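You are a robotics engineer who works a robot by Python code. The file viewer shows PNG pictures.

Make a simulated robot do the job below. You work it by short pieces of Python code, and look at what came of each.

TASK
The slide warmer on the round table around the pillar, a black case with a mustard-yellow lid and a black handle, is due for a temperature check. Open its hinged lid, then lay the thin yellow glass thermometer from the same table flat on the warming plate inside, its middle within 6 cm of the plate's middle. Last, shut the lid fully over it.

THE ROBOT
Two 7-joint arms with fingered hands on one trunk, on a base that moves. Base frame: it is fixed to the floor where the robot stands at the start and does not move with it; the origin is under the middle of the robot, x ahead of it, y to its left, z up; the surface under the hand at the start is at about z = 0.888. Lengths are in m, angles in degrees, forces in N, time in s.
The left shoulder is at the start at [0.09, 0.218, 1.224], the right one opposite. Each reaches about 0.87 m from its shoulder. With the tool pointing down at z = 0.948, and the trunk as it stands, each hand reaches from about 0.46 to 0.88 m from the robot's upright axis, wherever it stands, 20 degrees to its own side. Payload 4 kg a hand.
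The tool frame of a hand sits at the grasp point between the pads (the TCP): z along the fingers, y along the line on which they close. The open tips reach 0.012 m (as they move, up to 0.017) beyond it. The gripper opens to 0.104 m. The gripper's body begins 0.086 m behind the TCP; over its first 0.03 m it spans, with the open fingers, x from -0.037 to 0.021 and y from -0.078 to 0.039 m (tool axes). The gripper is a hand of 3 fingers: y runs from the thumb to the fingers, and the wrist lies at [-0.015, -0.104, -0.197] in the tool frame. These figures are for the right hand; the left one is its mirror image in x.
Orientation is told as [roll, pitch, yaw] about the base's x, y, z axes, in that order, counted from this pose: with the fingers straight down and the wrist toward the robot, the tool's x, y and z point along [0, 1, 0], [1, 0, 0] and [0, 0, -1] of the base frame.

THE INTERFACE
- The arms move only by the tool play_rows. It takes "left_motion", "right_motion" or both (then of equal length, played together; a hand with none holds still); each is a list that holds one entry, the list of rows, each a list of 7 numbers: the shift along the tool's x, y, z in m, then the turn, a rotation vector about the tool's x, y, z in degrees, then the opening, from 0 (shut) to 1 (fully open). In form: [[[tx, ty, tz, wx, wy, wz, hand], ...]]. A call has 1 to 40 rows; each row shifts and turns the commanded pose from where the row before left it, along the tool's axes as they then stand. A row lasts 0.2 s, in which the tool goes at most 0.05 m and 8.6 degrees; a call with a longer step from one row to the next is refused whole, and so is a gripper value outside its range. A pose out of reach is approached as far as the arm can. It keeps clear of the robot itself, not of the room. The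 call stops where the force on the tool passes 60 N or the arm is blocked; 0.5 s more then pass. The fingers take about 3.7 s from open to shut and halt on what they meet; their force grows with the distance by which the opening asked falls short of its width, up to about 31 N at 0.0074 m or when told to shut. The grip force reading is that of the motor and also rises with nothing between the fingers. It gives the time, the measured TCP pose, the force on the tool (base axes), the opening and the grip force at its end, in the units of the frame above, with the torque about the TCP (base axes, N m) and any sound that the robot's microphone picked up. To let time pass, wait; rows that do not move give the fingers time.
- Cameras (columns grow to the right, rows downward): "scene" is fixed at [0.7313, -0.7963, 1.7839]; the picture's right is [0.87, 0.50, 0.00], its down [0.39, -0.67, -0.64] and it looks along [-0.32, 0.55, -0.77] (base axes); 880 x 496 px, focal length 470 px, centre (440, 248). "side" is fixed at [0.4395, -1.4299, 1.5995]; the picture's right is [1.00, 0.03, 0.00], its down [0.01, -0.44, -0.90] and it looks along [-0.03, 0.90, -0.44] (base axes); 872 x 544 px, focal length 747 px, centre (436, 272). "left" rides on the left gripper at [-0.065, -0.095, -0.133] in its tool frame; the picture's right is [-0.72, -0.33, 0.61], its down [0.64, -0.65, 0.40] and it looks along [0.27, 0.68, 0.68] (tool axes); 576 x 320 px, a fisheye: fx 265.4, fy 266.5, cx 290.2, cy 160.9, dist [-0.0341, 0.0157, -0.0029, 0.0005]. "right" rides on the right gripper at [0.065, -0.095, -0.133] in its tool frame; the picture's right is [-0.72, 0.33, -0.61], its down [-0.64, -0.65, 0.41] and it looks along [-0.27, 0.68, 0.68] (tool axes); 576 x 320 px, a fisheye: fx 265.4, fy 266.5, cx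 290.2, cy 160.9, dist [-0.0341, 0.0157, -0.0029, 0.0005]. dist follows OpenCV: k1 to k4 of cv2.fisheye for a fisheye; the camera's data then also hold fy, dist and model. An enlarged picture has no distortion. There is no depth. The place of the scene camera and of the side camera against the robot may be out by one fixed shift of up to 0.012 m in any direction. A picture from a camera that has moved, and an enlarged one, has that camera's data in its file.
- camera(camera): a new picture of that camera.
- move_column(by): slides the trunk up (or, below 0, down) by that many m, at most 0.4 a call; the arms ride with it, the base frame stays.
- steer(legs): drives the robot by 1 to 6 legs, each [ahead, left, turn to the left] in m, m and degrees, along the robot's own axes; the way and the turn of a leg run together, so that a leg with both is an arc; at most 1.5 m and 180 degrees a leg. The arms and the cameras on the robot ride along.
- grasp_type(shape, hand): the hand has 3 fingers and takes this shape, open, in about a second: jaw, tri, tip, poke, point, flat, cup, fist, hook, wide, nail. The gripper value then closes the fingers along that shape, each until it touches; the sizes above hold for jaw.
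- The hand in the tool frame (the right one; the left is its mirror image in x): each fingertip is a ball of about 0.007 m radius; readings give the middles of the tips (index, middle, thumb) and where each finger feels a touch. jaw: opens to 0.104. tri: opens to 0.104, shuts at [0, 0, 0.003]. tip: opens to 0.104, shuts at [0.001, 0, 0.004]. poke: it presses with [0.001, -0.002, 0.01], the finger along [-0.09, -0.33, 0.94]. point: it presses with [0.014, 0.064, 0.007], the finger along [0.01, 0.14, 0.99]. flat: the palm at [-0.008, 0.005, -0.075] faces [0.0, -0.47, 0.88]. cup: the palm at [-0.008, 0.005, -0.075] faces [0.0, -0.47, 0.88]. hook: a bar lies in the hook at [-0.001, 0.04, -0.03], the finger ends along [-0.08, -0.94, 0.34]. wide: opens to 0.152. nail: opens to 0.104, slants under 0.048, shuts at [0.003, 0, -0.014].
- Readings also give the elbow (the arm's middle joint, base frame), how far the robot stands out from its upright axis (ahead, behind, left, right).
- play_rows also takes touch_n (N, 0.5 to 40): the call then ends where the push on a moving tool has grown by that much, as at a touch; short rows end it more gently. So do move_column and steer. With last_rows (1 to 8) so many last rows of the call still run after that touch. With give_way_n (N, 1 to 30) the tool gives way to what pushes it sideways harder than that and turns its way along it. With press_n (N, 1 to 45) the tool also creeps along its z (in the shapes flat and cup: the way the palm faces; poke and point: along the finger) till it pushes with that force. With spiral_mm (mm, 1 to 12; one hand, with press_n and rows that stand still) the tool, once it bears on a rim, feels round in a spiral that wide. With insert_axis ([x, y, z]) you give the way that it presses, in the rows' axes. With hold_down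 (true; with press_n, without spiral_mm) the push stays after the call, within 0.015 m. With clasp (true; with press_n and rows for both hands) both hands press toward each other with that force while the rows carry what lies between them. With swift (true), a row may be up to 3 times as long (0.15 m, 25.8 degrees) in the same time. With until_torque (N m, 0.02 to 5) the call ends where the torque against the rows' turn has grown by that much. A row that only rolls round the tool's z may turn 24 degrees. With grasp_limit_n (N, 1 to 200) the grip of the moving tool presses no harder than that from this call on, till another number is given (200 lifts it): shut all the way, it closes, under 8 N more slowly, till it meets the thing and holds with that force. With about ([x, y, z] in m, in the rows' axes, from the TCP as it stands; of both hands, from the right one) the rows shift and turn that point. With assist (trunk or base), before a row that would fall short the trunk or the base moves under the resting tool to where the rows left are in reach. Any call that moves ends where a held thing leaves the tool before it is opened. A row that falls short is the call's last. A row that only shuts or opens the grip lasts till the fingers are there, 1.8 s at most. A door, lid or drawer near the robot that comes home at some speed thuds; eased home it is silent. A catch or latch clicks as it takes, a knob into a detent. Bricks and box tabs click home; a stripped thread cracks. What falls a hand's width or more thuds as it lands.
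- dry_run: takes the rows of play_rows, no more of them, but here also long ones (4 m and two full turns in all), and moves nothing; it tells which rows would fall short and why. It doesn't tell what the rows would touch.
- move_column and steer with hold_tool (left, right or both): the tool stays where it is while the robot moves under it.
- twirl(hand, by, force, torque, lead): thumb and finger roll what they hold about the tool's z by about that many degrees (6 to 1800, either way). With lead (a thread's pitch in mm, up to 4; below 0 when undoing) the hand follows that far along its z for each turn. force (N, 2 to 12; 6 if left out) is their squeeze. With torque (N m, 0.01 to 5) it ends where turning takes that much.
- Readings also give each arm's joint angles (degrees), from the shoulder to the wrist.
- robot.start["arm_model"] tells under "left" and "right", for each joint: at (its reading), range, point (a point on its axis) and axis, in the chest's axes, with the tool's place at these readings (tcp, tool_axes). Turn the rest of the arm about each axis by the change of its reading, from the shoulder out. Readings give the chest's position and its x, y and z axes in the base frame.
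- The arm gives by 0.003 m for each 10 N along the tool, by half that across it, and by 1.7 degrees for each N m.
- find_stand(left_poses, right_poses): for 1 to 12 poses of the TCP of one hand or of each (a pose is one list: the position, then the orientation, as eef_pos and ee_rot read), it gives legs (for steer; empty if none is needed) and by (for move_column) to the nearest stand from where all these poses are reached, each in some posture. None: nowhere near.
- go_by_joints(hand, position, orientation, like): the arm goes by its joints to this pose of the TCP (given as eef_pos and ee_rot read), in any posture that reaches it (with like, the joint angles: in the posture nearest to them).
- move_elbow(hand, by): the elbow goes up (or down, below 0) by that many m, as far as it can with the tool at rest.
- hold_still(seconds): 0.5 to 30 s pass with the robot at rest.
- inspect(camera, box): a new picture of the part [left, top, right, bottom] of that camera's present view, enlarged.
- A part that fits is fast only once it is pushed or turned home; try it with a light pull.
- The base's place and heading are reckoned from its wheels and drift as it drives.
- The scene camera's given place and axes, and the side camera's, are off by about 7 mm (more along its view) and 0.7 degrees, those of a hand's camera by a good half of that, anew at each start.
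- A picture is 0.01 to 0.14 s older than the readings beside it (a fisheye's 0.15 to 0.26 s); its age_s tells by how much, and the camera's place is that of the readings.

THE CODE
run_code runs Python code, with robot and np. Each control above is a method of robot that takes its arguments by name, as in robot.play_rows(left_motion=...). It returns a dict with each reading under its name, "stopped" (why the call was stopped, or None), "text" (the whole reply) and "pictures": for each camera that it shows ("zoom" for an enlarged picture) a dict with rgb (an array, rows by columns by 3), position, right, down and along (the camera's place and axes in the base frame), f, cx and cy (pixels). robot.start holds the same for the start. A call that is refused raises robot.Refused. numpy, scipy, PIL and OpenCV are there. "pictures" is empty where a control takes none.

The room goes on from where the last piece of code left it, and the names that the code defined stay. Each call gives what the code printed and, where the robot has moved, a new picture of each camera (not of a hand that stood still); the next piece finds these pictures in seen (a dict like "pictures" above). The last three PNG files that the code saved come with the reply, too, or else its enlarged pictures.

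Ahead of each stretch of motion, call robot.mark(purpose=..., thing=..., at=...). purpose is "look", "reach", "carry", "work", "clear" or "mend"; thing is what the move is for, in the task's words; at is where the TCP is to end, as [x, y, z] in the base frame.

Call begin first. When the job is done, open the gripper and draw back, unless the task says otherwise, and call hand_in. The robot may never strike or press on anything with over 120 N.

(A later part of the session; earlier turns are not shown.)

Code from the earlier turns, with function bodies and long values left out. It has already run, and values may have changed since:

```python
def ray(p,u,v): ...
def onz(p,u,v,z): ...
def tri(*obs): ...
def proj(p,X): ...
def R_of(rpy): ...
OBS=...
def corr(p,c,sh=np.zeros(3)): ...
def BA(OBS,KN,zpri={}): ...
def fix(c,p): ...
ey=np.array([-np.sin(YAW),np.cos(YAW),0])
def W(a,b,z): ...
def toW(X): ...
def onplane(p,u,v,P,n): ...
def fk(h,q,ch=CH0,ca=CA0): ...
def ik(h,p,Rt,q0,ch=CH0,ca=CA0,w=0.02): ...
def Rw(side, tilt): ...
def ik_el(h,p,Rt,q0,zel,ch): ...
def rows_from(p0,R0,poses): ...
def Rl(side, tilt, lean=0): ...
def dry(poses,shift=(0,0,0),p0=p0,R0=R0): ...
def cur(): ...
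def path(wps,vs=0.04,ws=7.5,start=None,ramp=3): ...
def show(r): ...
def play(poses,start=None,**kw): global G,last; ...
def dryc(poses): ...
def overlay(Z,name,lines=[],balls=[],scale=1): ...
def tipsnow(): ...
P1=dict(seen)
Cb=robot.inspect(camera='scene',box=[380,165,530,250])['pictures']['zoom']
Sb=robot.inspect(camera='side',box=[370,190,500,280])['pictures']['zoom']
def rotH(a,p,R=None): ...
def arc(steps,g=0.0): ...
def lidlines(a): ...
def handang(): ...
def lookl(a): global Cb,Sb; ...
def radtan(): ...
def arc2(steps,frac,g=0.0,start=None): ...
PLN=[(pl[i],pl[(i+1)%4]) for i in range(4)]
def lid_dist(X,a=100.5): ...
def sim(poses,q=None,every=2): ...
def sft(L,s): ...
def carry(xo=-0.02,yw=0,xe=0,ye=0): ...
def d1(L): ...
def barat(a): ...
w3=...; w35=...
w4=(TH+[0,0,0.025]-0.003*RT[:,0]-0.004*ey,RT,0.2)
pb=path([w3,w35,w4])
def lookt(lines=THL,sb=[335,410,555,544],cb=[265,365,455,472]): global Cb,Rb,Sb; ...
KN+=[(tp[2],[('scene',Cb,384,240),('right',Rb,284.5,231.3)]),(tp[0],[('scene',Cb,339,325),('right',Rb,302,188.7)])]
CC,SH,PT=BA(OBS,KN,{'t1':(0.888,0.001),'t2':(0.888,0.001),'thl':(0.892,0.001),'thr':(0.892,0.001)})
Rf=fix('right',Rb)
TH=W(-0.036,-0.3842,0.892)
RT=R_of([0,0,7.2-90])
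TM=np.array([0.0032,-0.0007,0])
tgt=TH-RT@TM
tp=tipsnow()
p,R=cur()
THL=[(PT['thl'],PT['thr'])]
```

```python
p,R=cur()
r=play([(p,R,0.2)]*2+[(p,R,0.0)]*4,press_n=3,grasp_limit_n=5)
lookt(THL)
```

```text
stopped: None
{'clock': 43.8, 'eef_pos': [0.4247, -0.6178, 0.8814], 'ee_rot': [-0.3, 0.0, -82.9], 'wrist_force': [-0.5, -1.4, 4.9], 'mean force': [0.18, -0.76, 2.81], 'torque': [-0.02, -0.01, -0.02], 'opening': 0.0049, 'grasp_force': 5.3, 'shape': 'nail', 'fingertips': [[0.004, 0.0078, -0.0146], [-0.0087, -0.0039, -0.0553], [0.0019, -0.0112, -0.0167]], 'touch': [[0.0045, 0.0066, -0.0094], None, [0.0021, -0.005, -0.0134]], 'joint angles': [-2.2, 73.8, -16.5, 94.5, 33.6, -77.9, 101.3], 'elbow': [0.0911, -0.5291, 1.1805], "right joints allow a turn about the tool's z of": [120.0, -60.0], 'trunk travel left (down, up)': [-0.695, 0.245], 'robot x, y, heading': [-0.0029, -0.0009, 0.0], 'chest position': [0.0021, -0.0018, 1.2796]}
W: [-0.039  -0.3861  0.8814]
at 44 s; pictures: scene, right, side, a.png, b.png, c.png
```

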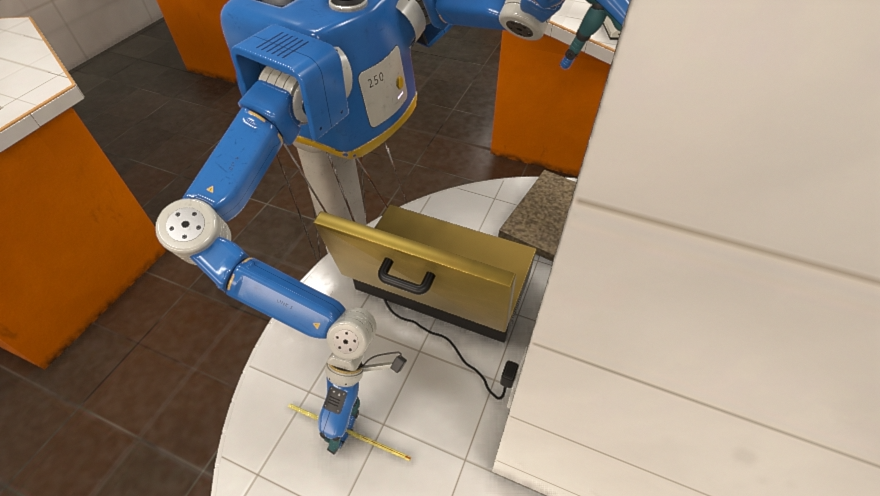

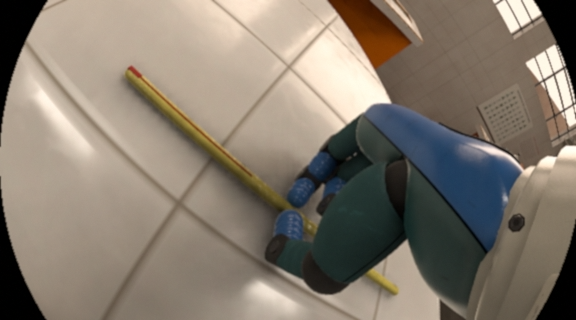

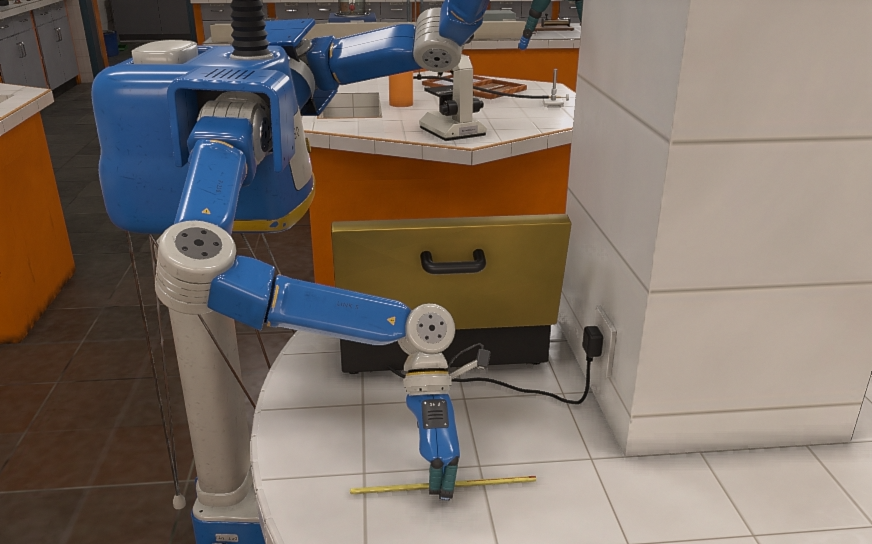

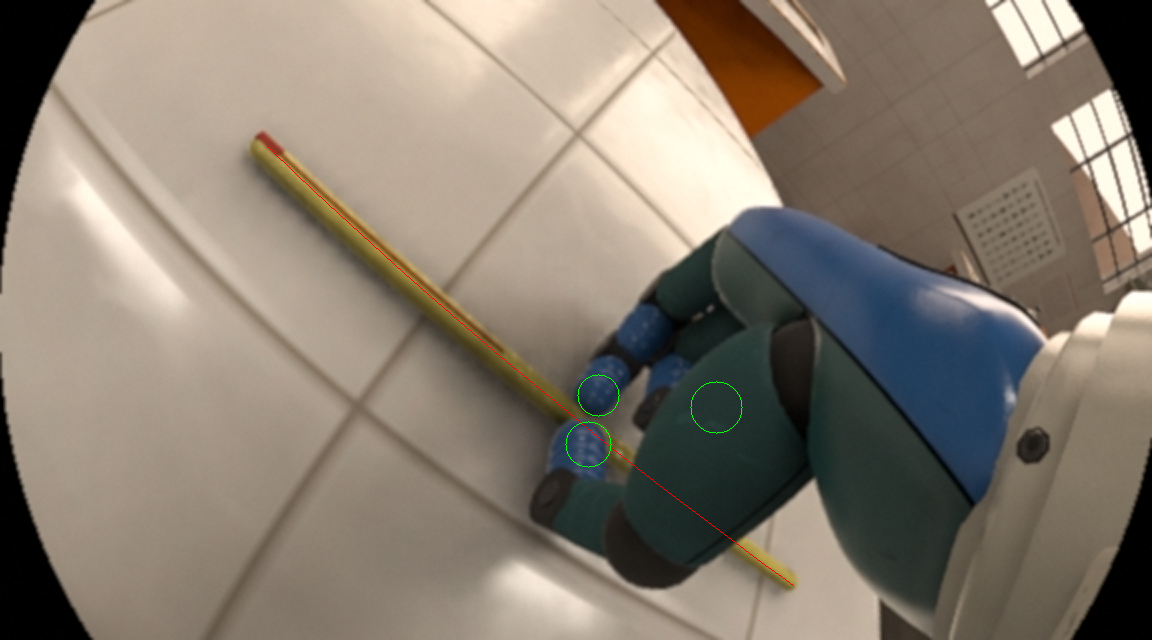

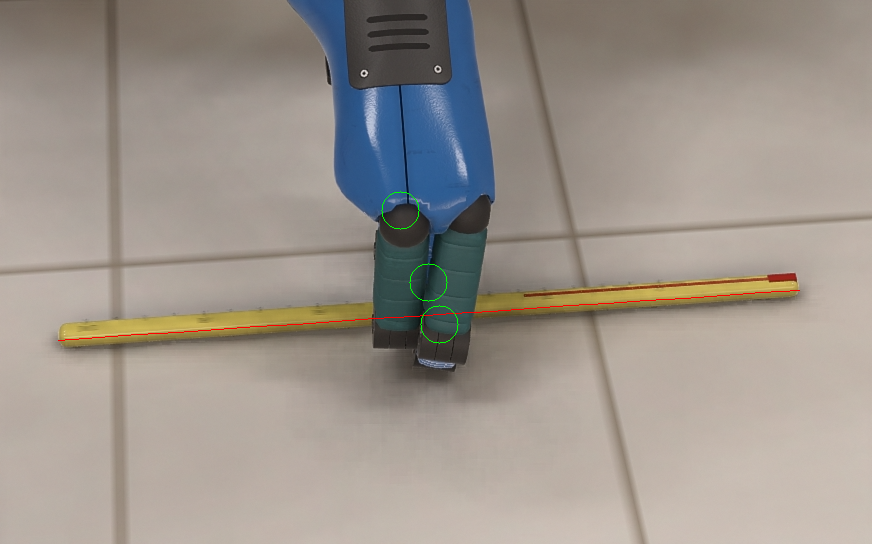

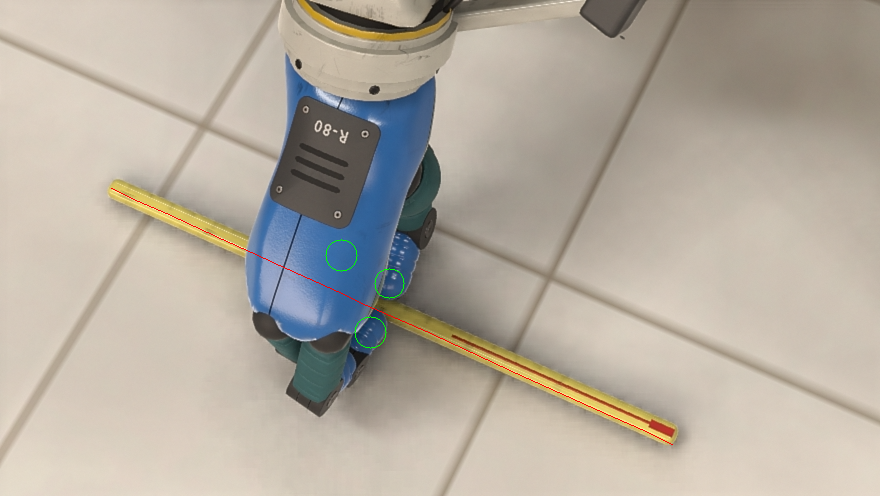

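```python
robot.mark(purpose='carry',thing='thin yellow glass thermometer to the warming plate',at=[float(a) for a in W(0,0,0.986)])
PICK=cur()
p,R=cur()
r=play([(p+[0,0,d],R,0.0) for d in(0.002,0.006,0.012,0.018,0.022)])
THL2=[(a+[0,0,0.022],b+[0,0,0.022]) for a,b in THL]
lookt(THL2)
```

```text
stopped: None
{'clock': 45.1, 'eef_pos': [0.4242, -0.6168, 0.9026], 'ee_rot': [-0.5, 0.1, -82.9], 'wrist_force': [-0.4, -1.1, 0.6], 'torque': [-0.03, -0.02, 0.0], 'opening': 0.0045, 'grasp_force': 4.9, 'shape': 'nail', 'fingertips': [[0.0042, 0.0076, -0.0125], [-0.008, -0.0046, -0.0572], [0.0022, -0.011, -0.0156]], 'touch': [[0.0029, 0.0016, -0.0114], None, [0.0023, -0.0048, -0.0143]], 'joint angles': [-3.2, 76.0, -14.4, 96.7, 35.8, -79.5, 100.9], 'elbow': [0.0884, -0.5371, 1.1947], "right joints allow a turn about the tool's z of": [130.0, -60.0], 'trunk travel left (down, up)': [-0.695, 0.245], 'robot x, y, heading': [-0.0029, -0.0009, 0.0], 'chest position': [0.0032, -0.0031, 1.2795]}
W: [-0.0393 -0.3851  0.9026]
at 45 s; pictures: scene, right, side, a.png, b.png, c.png
```

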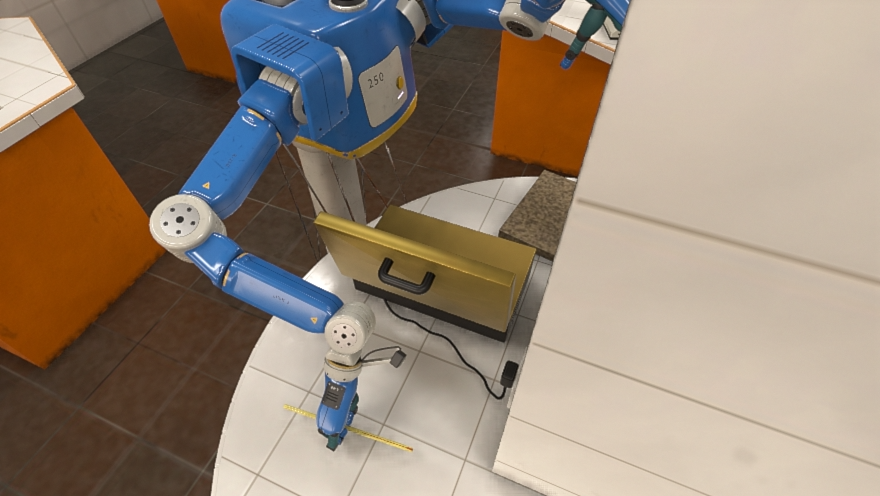

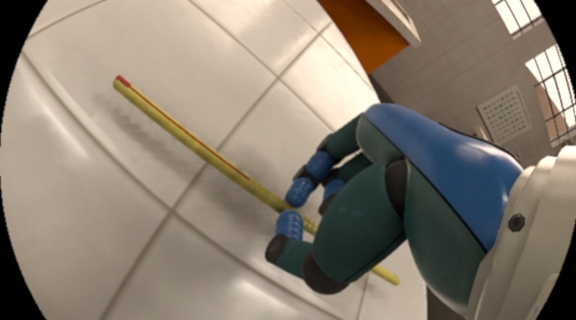

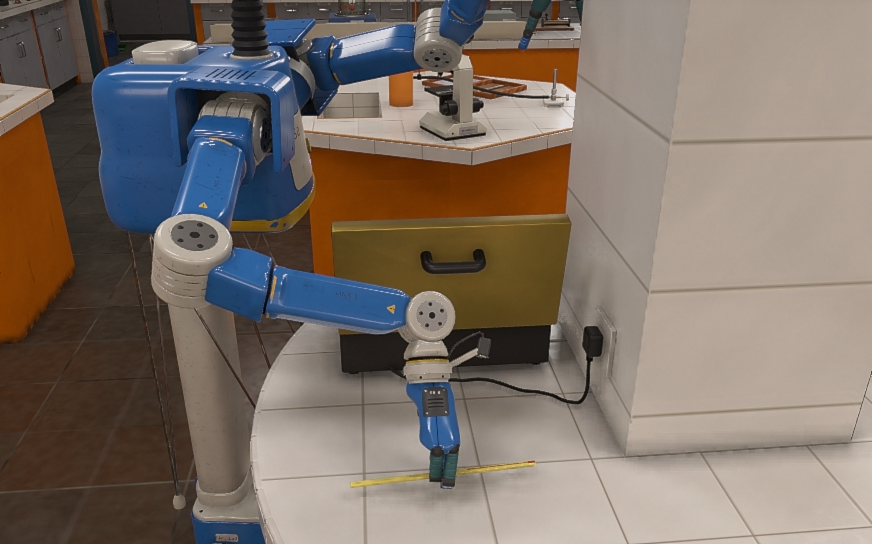

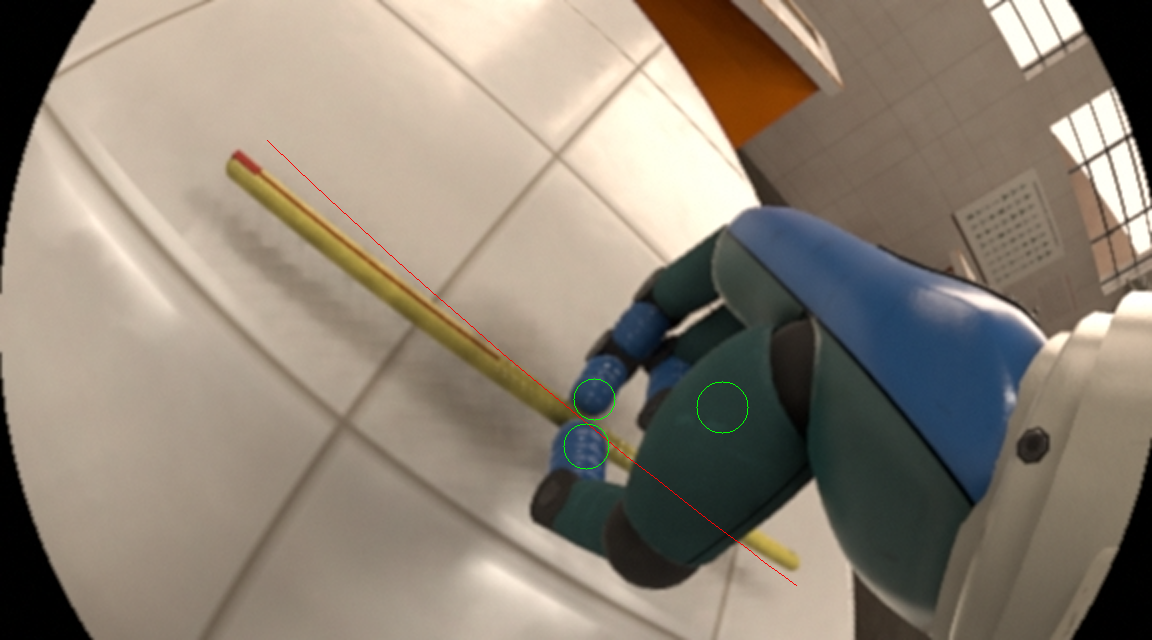

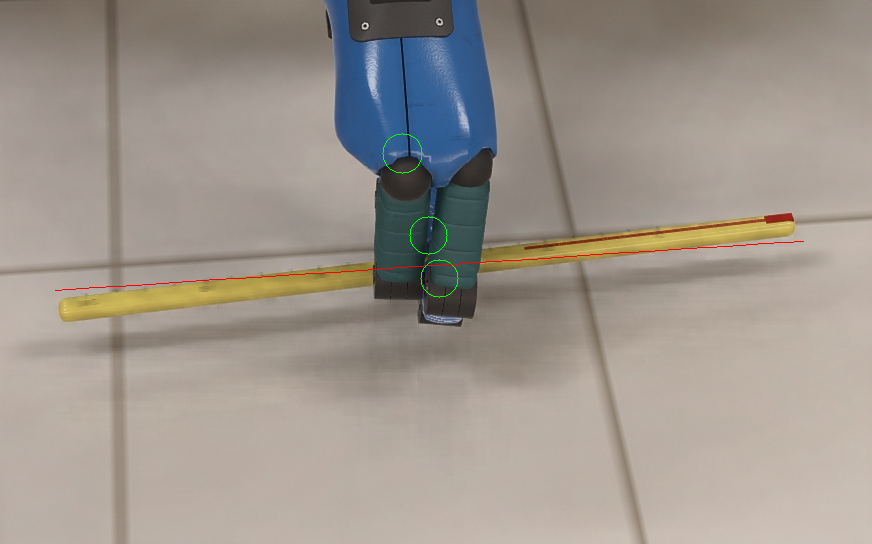

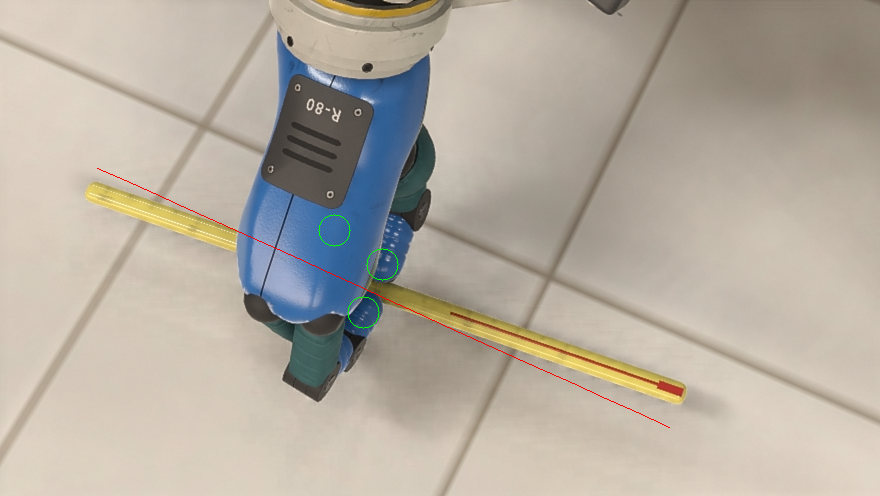

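```python
a=tri((fix('side',Sb),59,310),(fix('scene',Cb),86,190),(fix('right',Rb),398.5,282.5));b=tri((fix('side',Sb),794,226),(fix('scene',Cb),685,394),(fix('right',Rb),115,80))
print(toW(a[0]),toW(b[0]),a[1],b[1])
p,R=cur();EA=R.T@(a[0]-p);EB=R.T@(b[0]-p);print(EA,EB)
for yw in(-83,-86,-89):
    RP=R_of([0,0,yw])
    wps=[(W(-0.038,-0.405,0.98),R,0),(W(-0.033,-0.385,1.11),R,0),(W(-0.025,-0.29,1.215),R,0),(W(-0.018,-0.14,1.24),R,0),(W(-0.01,-0.04,1.185),RP,0),(W(-0.003,-0.003,1.09),RP,0)]
    pc=path(wps,vs=0.024,ramp=4)
    print(yw,len(pc),d1(pc+[(W(-0.003,0,0.978),RP,0)]))
sim(pc,every=4)
```

```text
[-0.165  -0.3935  0.9131] [ 0.0945 -0.3716  0.9114] [0.0004, 0.0001, 0.0005] [0.0017, 0.0011, 0.0018]
[-0.12576744  0.00901665 -0.0094186 ] [ 0.13369602 -0.0141889  -0.00994233]
-83 35 every row is in reach
-86 35 every row is in reach
-89 35 every row is in reach
0 [-0.0393 -0.3869  0.907 ] [ -3.  76. -14.  96.  36. -79. 100.] 0.0 elb [-0.36 -0.26  1.2 ] wr [-0.05 -0.28  1.1 ] fore 0.087 cam 0.125 tcp 0.274
4 [-0.0383 -0.4046  0.9704] [ -5.  83.  -8.  97.  44. -81.  96.] 0.0 elb [-0.36 -0.27  1.24] wr [-0.05 -0.3   1.17] fore 0.105 cam 0.115 tcp 0.256
8 [-0.0349 -0.3961  1.0642] [ -9.  92.   4. 101.  54. -88.  94.] 0.0 elb [-0.37 -0.27  1.29] wr [-0.05 -0.29  1.26] fore 0.15 cam 0.118 tcp 0.207
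12 [-0.0309 -0.3637  1.1519] [-10.  97.  15. 105.  62. -98.  93.] 0.0 elb [-0.36 -0.27  1.32] wr [-0.04 -0.26  1.35] fore 0.189 cam 0.145 tcp 0.165
16 [-0.0253 -0.2939  1.2136] [  -5.  107.   16.  112.   74. -104.  102.] 0.0 elb [-0.35 -0.26  1.38] wr [-0.04 -0.19  1.41] fore 0.225 cam 0.163 tcp 0.122
20 [-0.021  -0.2022  1.2351] [-10. 124.  21. 119.  91. -99. 116.] 0.0 elb [-0.33 -0.22  1.46] wr [-0.03 -0.1   1.43] fore 0.244 cam 0.178 tcp 0.062
24 [-0.0158 -0.1089  1.2336] [-17. 139.  31. 123. 106. -94. 130.] 0.0 elb [-0.29 -0.16  1.52] wr [-0.03 -0.    1.43] fore 0.274 cam 0.212 tcp 0.05
28 [-0.0093 -0.0346  1.1778] [ -49.  144.   62.  124.  104. -100.  152.] 0.0 elb [-0.21 -0.16  1.48] wr [-0.01  0.07  1.38] fore 0.257 cam 0.224 tcp 0.098
32 [-0.0038 -0.005   1.104 ] [-63. 144.  68. 128.  95. -96. 160.] 0.023 elb [-0.19 -0.17  1.45] wr [-0.03  0.07  1.32] fore 0.209 cam 0.224 tcp 0.113
34 [-0.003 -0.003  1.09 ] [-63. 144.  66. 129.  94. -93. 161.] 0.029 elb [-0.19 -0.17  1.44] wr [-0.03  0.07  1.31] fore 0.202 cam 0.223 tcp 0.113
at 45 s; pictures: scene, side
```

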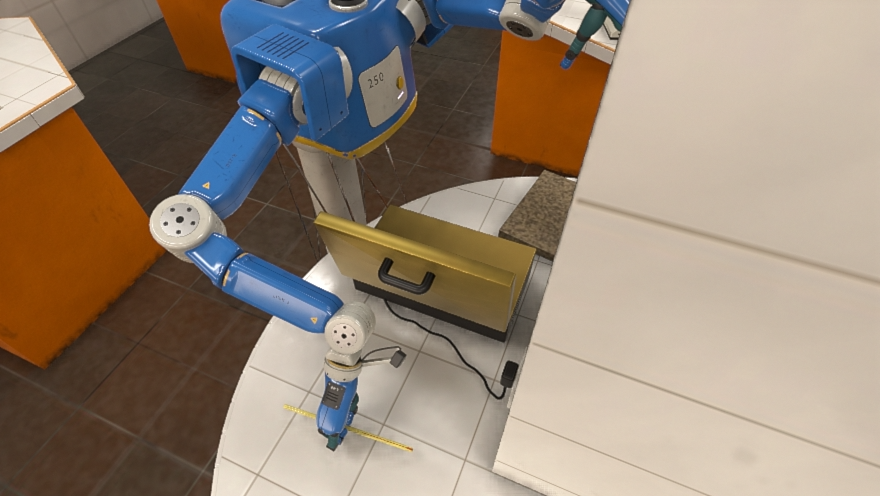

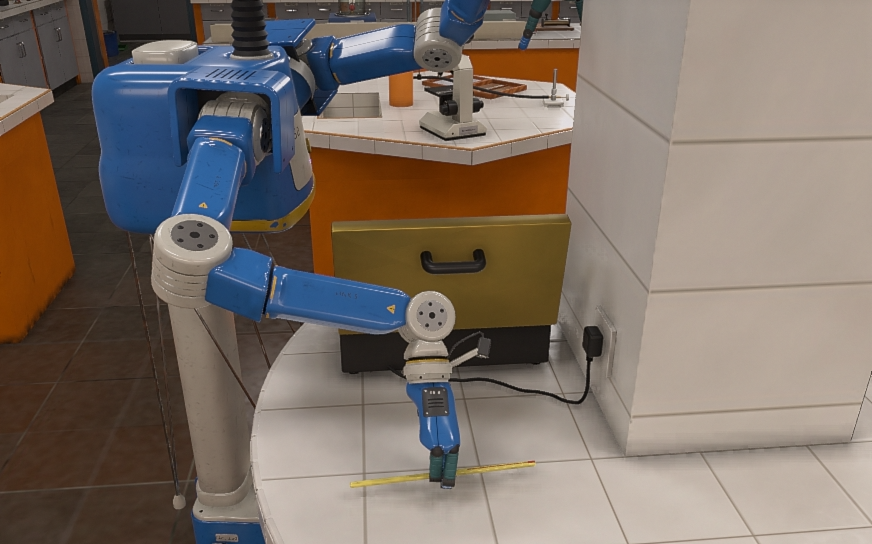

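```python
RP=R_of([0,0,-87])
wps=[(W(-0.038,-0.405,0.98),R,0),(W(-0.033,-0.385,1.11),R,0),(W(-0.025,-0.29,1.22),R,0),(W(-0.018,-0.14,1.25),R,0),(W(-0.01,-0.04,1.19),RP,0),(W(-0.004,-0.003,1.09),RP,0)]
pc=path(wps,vs=0.023,ramp=4)
t=d1(pc+[(W(-0.003,0,0.978),RP,0)]);print(len(pc),t)
if t.startswith('every'):
    r=play(pc)
    def thline():
        p,R=cur();return [(p+R@EA,p+R@EB)]
    lookt(thline()+PLN,sb=[290,100,610,300],cb=[310,140,630,320])
```

```text
37 every row is in reach
stopped: None
{'clock': 54.4, 'eef_pos': [0.4097, -0.2329, 1.0882], 'ee_rot': [0.3, 0.1, -87.0], 'wrist_force': [-0.6, 0.0, 0.1], 'torque': [0.03, 0.0, 0.0], 'opening': 0.0037, 'grasp_force': 4.9, 'shape': 'nail', 'fingertips': [[0.0041, 0.0062, -0.0136], [-0.0077, -0.0019, -0.0573], [0.0031, -0.0121, -0.0142]], 'touch': [[0.0021, 0.0017, -0.0108], None, [0.0017, -0.0067, -0.0116]], 'joint angles': [112.1, 64.1, -111.7, 133.3, 92.8, -95.4, 170.5], 'elbow': [0.3135, -0.3981, 1.4478], "right joints allow a turn about the tool's z of": [30.0, -30.0], 'trunk travel left (down, up)': [-0.695, 0.245], 'robot x, y, heading': [-0.0029, -0.0009, 0.0], 'chest position': [0.0032, -0.0011, 1.279]}
W: [-0.0043 -0.0025  1.0882]
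at 54 s; pictures: scene, right, side, a.png, b.png, c.png
```

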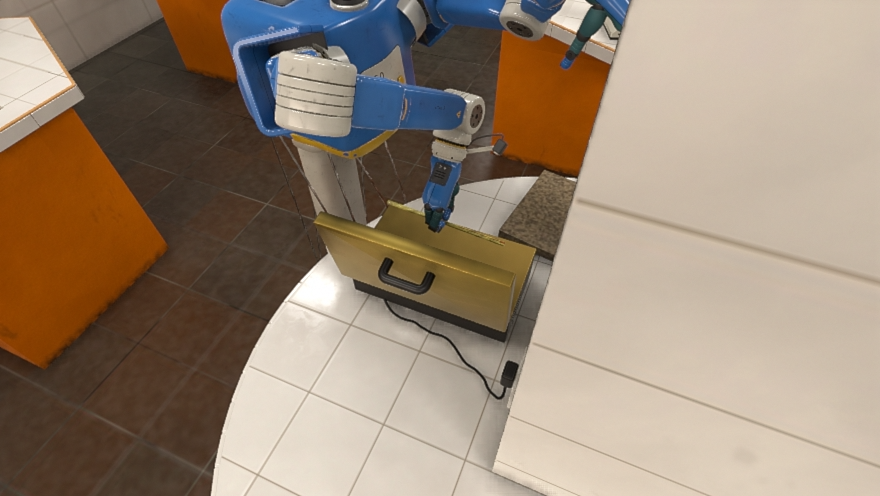

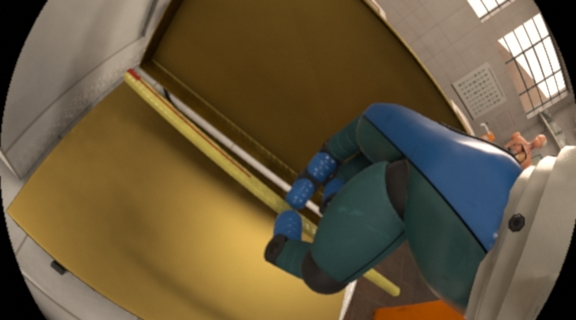

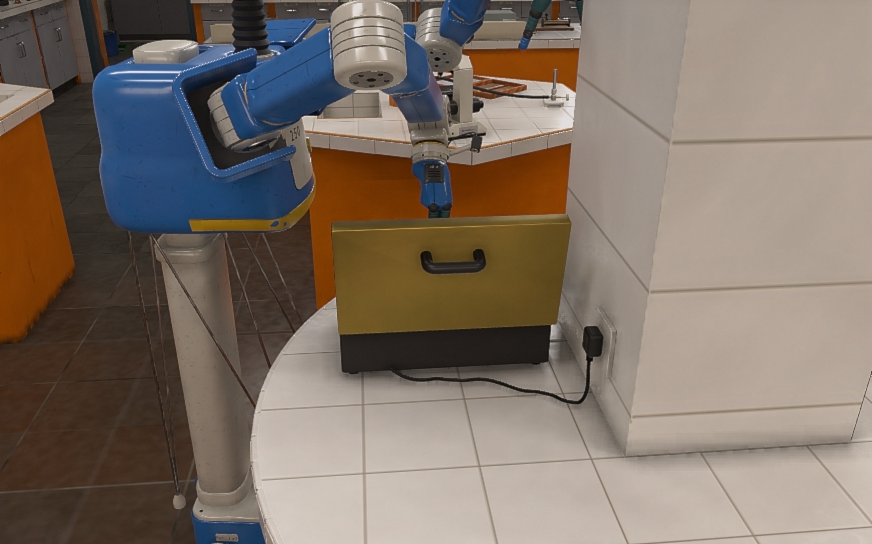

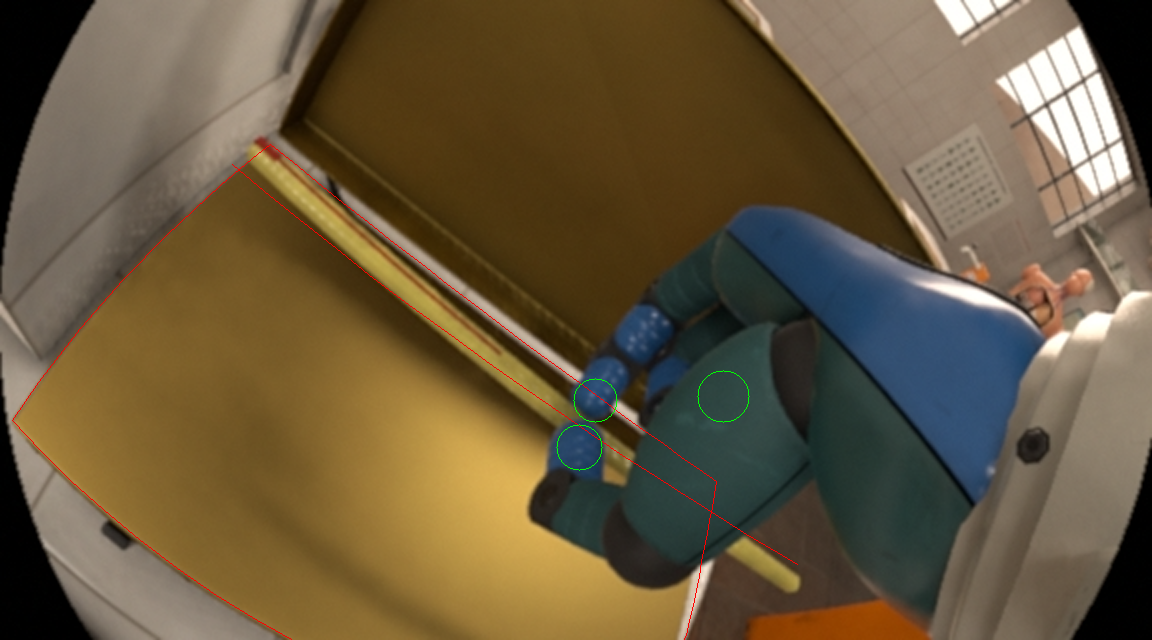

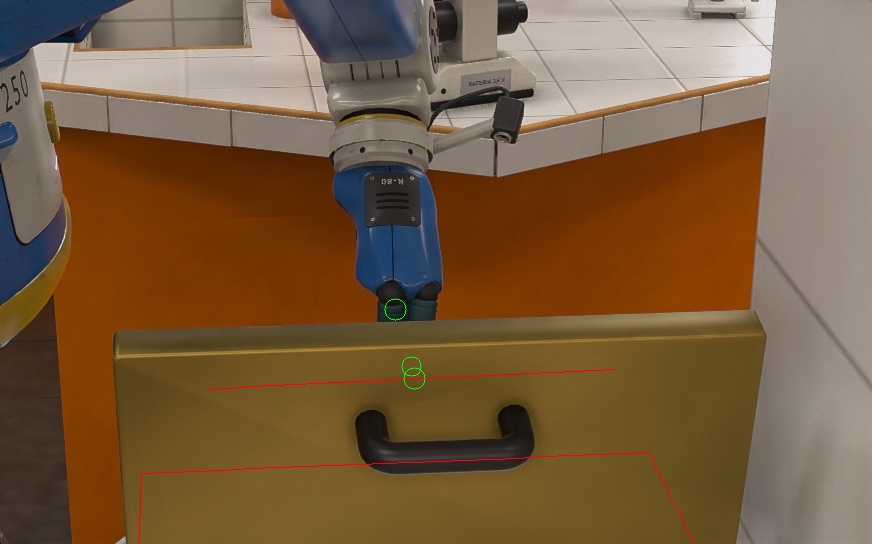

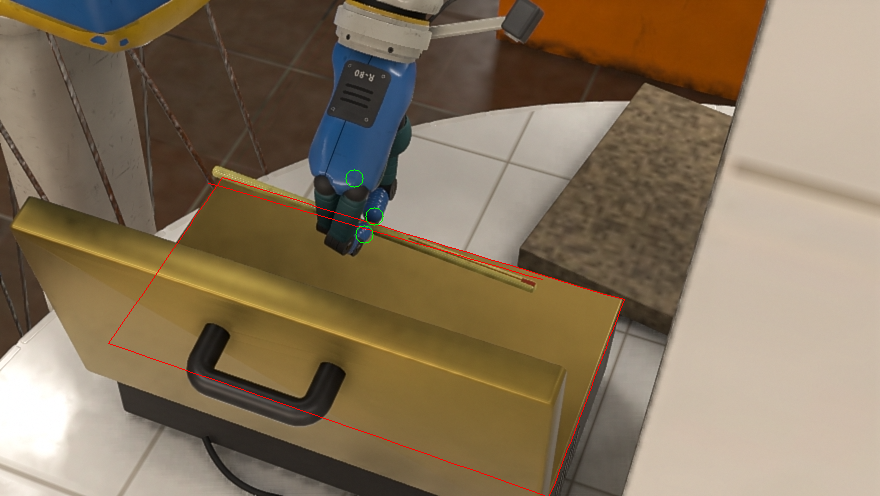

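```python
a=tri((fix('scene',Cb),213,170),(fix('right',Rb),399,294));b=tri((fix('scene',Cb),536,288),(fix('right',Rb),126,73))
p,R=cur();EA=R.T@(a[0]-p);EB=R.T@(b[0]-p);print(EA,EB,toW(a[0]),toW(b[0]))
RP=R_of([0,0,-83])
pd=path([(W(-0.003,-0.001,0.996),RP,0)],vs=0.014,ramp=3)
t=d1(pd+[(W(-0.003,0,0.978),RP,0)]);print(t)
if t.startswith('every'):
    r=play(pd)
    if not r['stopped']:
        p,R=cur()
        r=play([(p-[0,0,0.001*i],R,0) for i in range(1,15)],touch_n=1.5)
    lookt(thline()+PLN,sb=[290,100,610,300],cb=[350,170,560,290])
```

```text
[-0.12817799 -0.00273292 -0.01096653] [ 0.13389098 -0.00482158 -0.0103907 ] [-0.1319  0.01    1.0985] [ 0.1296 -0.008   1.0993]
every row is in reach
stopped: None
{'clock': 56.9, 'eef_pos': [0.4108, -0.2312, 0.9955], 'ee_rot': [0.0, 0.1, -83.1], 'wrist_force': [-0.4, -0.6, 1.2], 'torque': [-0.02, -0.02, -0.04], 'opening': 0.0037, 'grasp_force': 5.5, 'shape': 'nail', 'fingertips': [[0.0041, 0.0062, -0.0136], [-0.0077, -0.0019, -0.0573], [0.0031, -0.0121, -0.0142]], 'touch': [[0.0017, 0.002, -0.0115], None, [0.0017, -0.0059, -0.0128]], 'joint angles': [88.4, 60.0, -102.9, 130.9, 75.2, -99.8, 172.9], 'elbow': [0.3435, -0.4099, 1.3464], "right joints allow a turn about the tool's z of": [0.0, -40.0], 'trunk travel left (down, up)': [-0.695, 0.245], 'robot x, y, heading': [-0.0029, -0.0009, 0.0], 'chest position': [0.0032, -0.0011, 1.2792]}
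W: [-0.0029 -0.001   0.9955]
stopped: stopped in row 14 (right hand): the force on the tool changed by as much as was asked; the commanded pose now lies on the row's line, as far along as the tool got
{'clock': 60.6, 'eef_pos': [0.4114, -0.2311, 0.9832], 'ee_rot': [0.0, 0.1, -83.1], 'wrist_force': [1.0, 0.6, -0.2], 'torque': [-0.01, -0.02, 0.03], 'opening': 0.0043, 'grasp_force': 4.6, 'shape': 'nail', 'fingertips': [[0.0041, 0.0062, -0.0136], [-0.0077, -0.0019, -0.0573], [0.0026, -0.0122, -0.0148]], 'touch': [[0.0013, 0.0021, -0.011], None, [0.0016, -0.0066, -0.0136]], 'joint angles': [85.1, 59.4, -101.6, 130.0, 72.8, -100.6, 173.0], 'elbow': [0.3472, -0.4117, 1.3281], "right joints allow a turn about the tool's z of": [0.0, -50.0], 'trunk travel left (down, up)': [-0.696, 0.244], 'robot x, y, heading': [-0.0029, -0.0009, 0.0], 'chest position': [0.0032, -0.0011, 1.2789], 'stopped in row 14 (right hand)': "the force on the tool changed by as much as was asked; the commanded pose now lies on the row's line, as far along as the tool got"}
W: [-0.0023 -0.0009  0.9832]
at 61 s; pictures: scene, right, side, a.png, b.png, c.png
```

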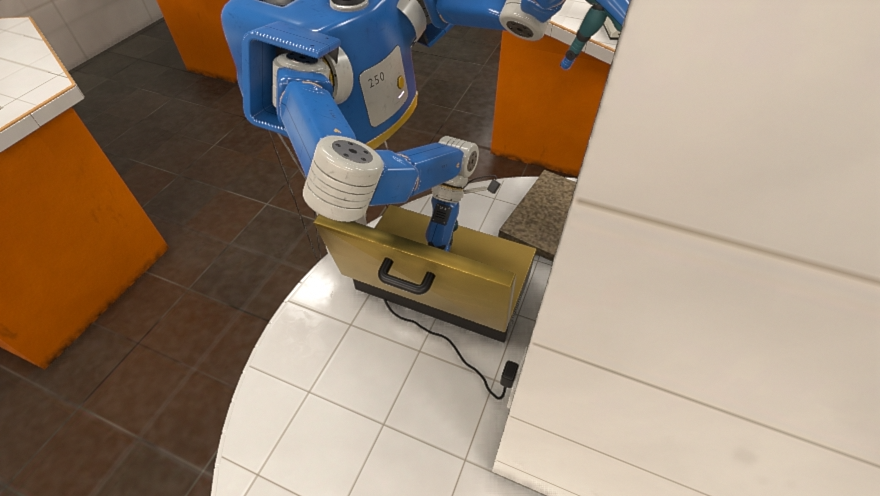

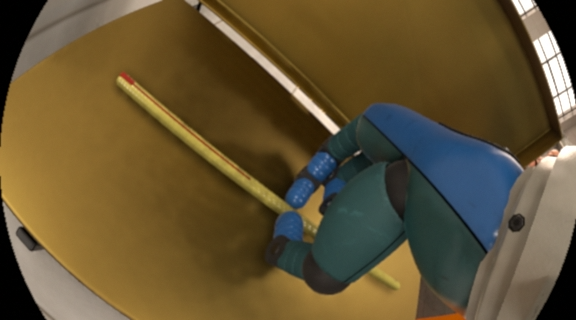

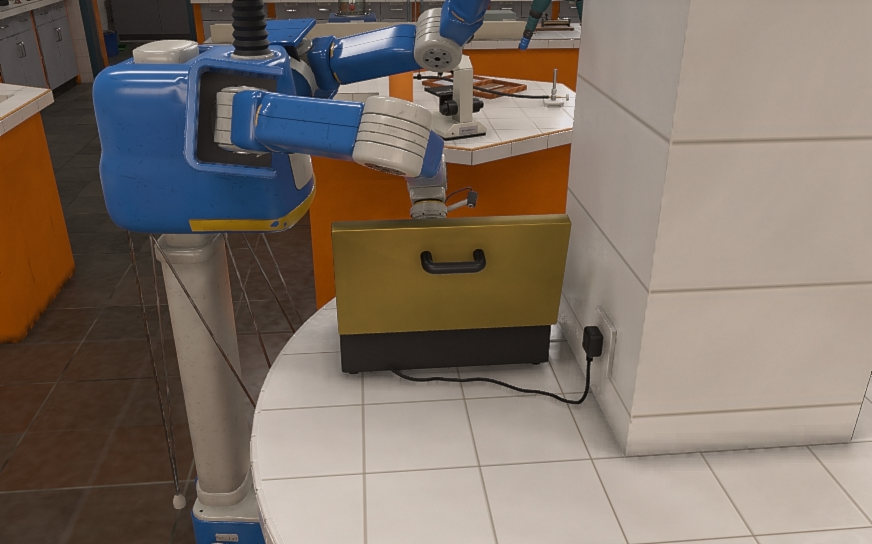

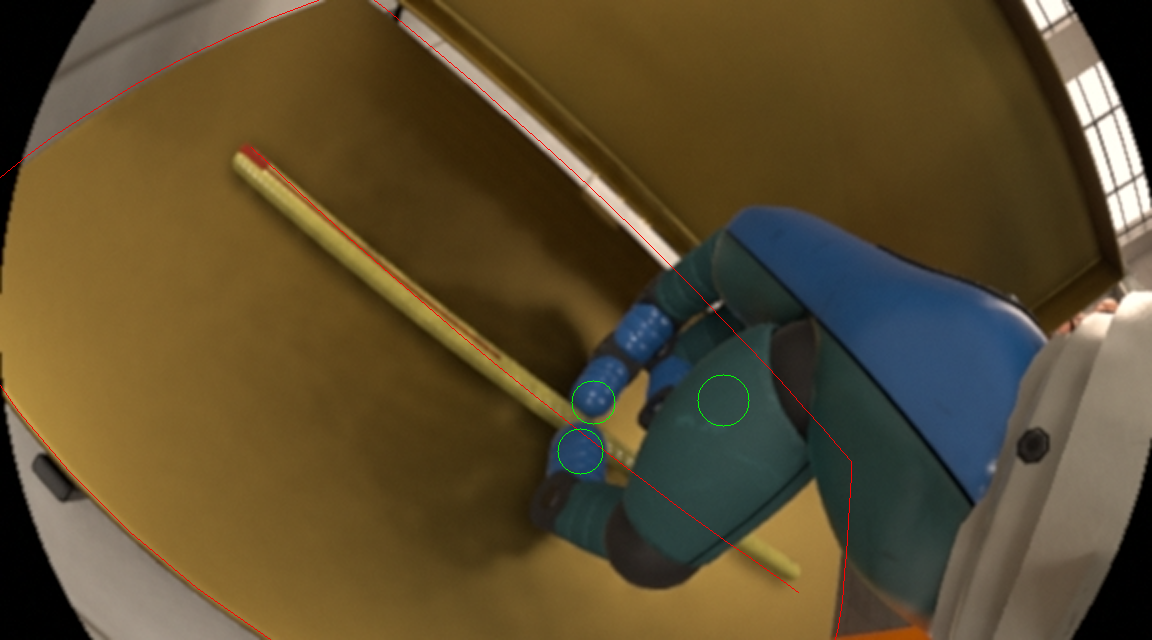

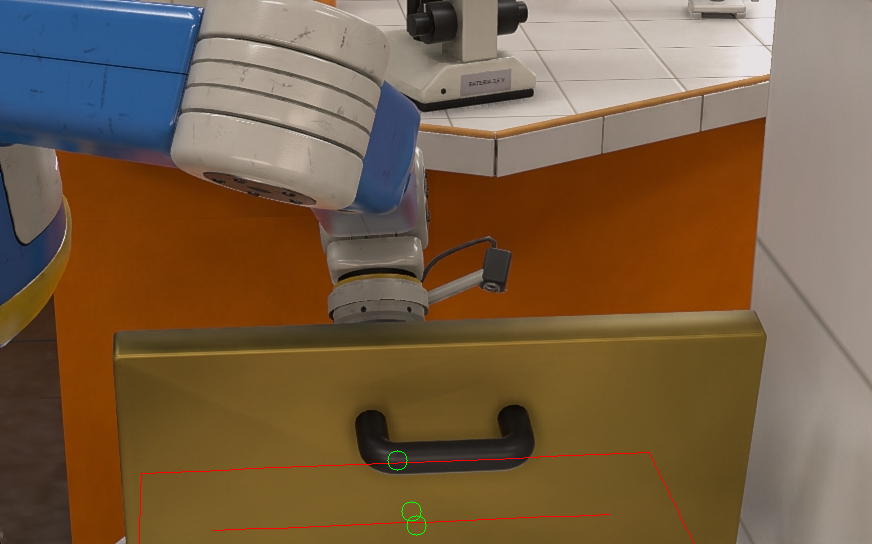

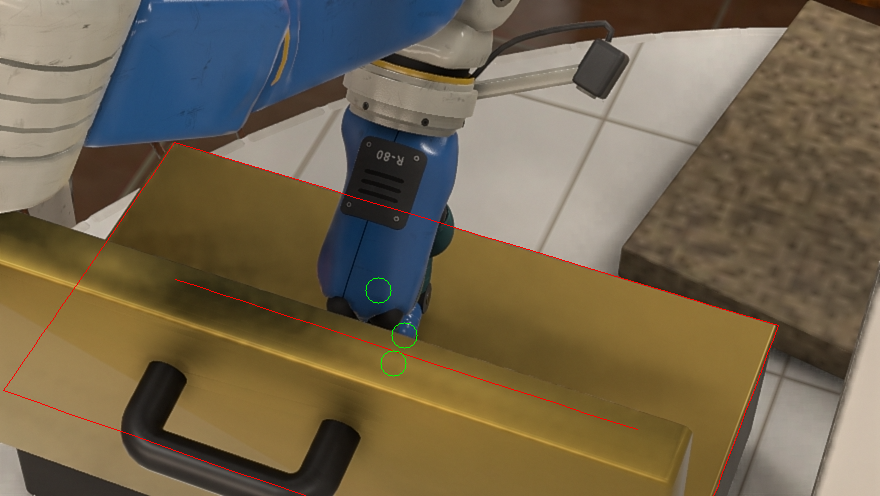

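```python
p,R=cur()
robot.mark(purpose='clear',thing='thin yellow glass thermometer on the warming plate',at=[float(a) for a in W(-0.003,-0.005,1.08)])
r=play([(p,R,g) for g in(0.06,0.09,0.12,0.15,0.18,0.21,0.21)])
Rb0=r['pictures'].get('right')
lookt(PLN,sb=[290,100,610,300],cb=[350,170,560,290])
```

```text
stopped: None
{'clock': 62.5, 'eef_pos': [0.4111, -0.2309, 0.983], 'ee_rot': [0.0, 0.1, -83.1], 'wrist_force': [-0.1, -0.2, 0.4], 'mean force': [0.01, 0.03, 0.1], 'torque': [0.01, 0.0, 0.01], 'opening': 0.0216, 'grasp_force': 0.1, 'shape': 'nail', 'fingertips': [[0.0028, 0.0176, -0.0138], [-0.0084, -0.0024, -0.0488], [0.0026, -0.0193, -0.0148]], 'joint angles': [85.0, 59.4, -101.6, 130.1, 72.8, -100.5, 173.0], 'elbow': [0.3472, -0.4117, 1.3281], "right joints allow a turn about the tool's z of": [0.0, -50.0], 'trunk travel left (down, up)': [-0.696, 0.244], 'robot x, y, heading': [-0.0029, -0.0009, 0.0], 'chest position': [0.0032, -0.0011, 1.2789]}
W: [-0.0026 -0.0007  0.983 ]
at 63 s; pictures: scene, right, side, a.png, b.png, c.png
```

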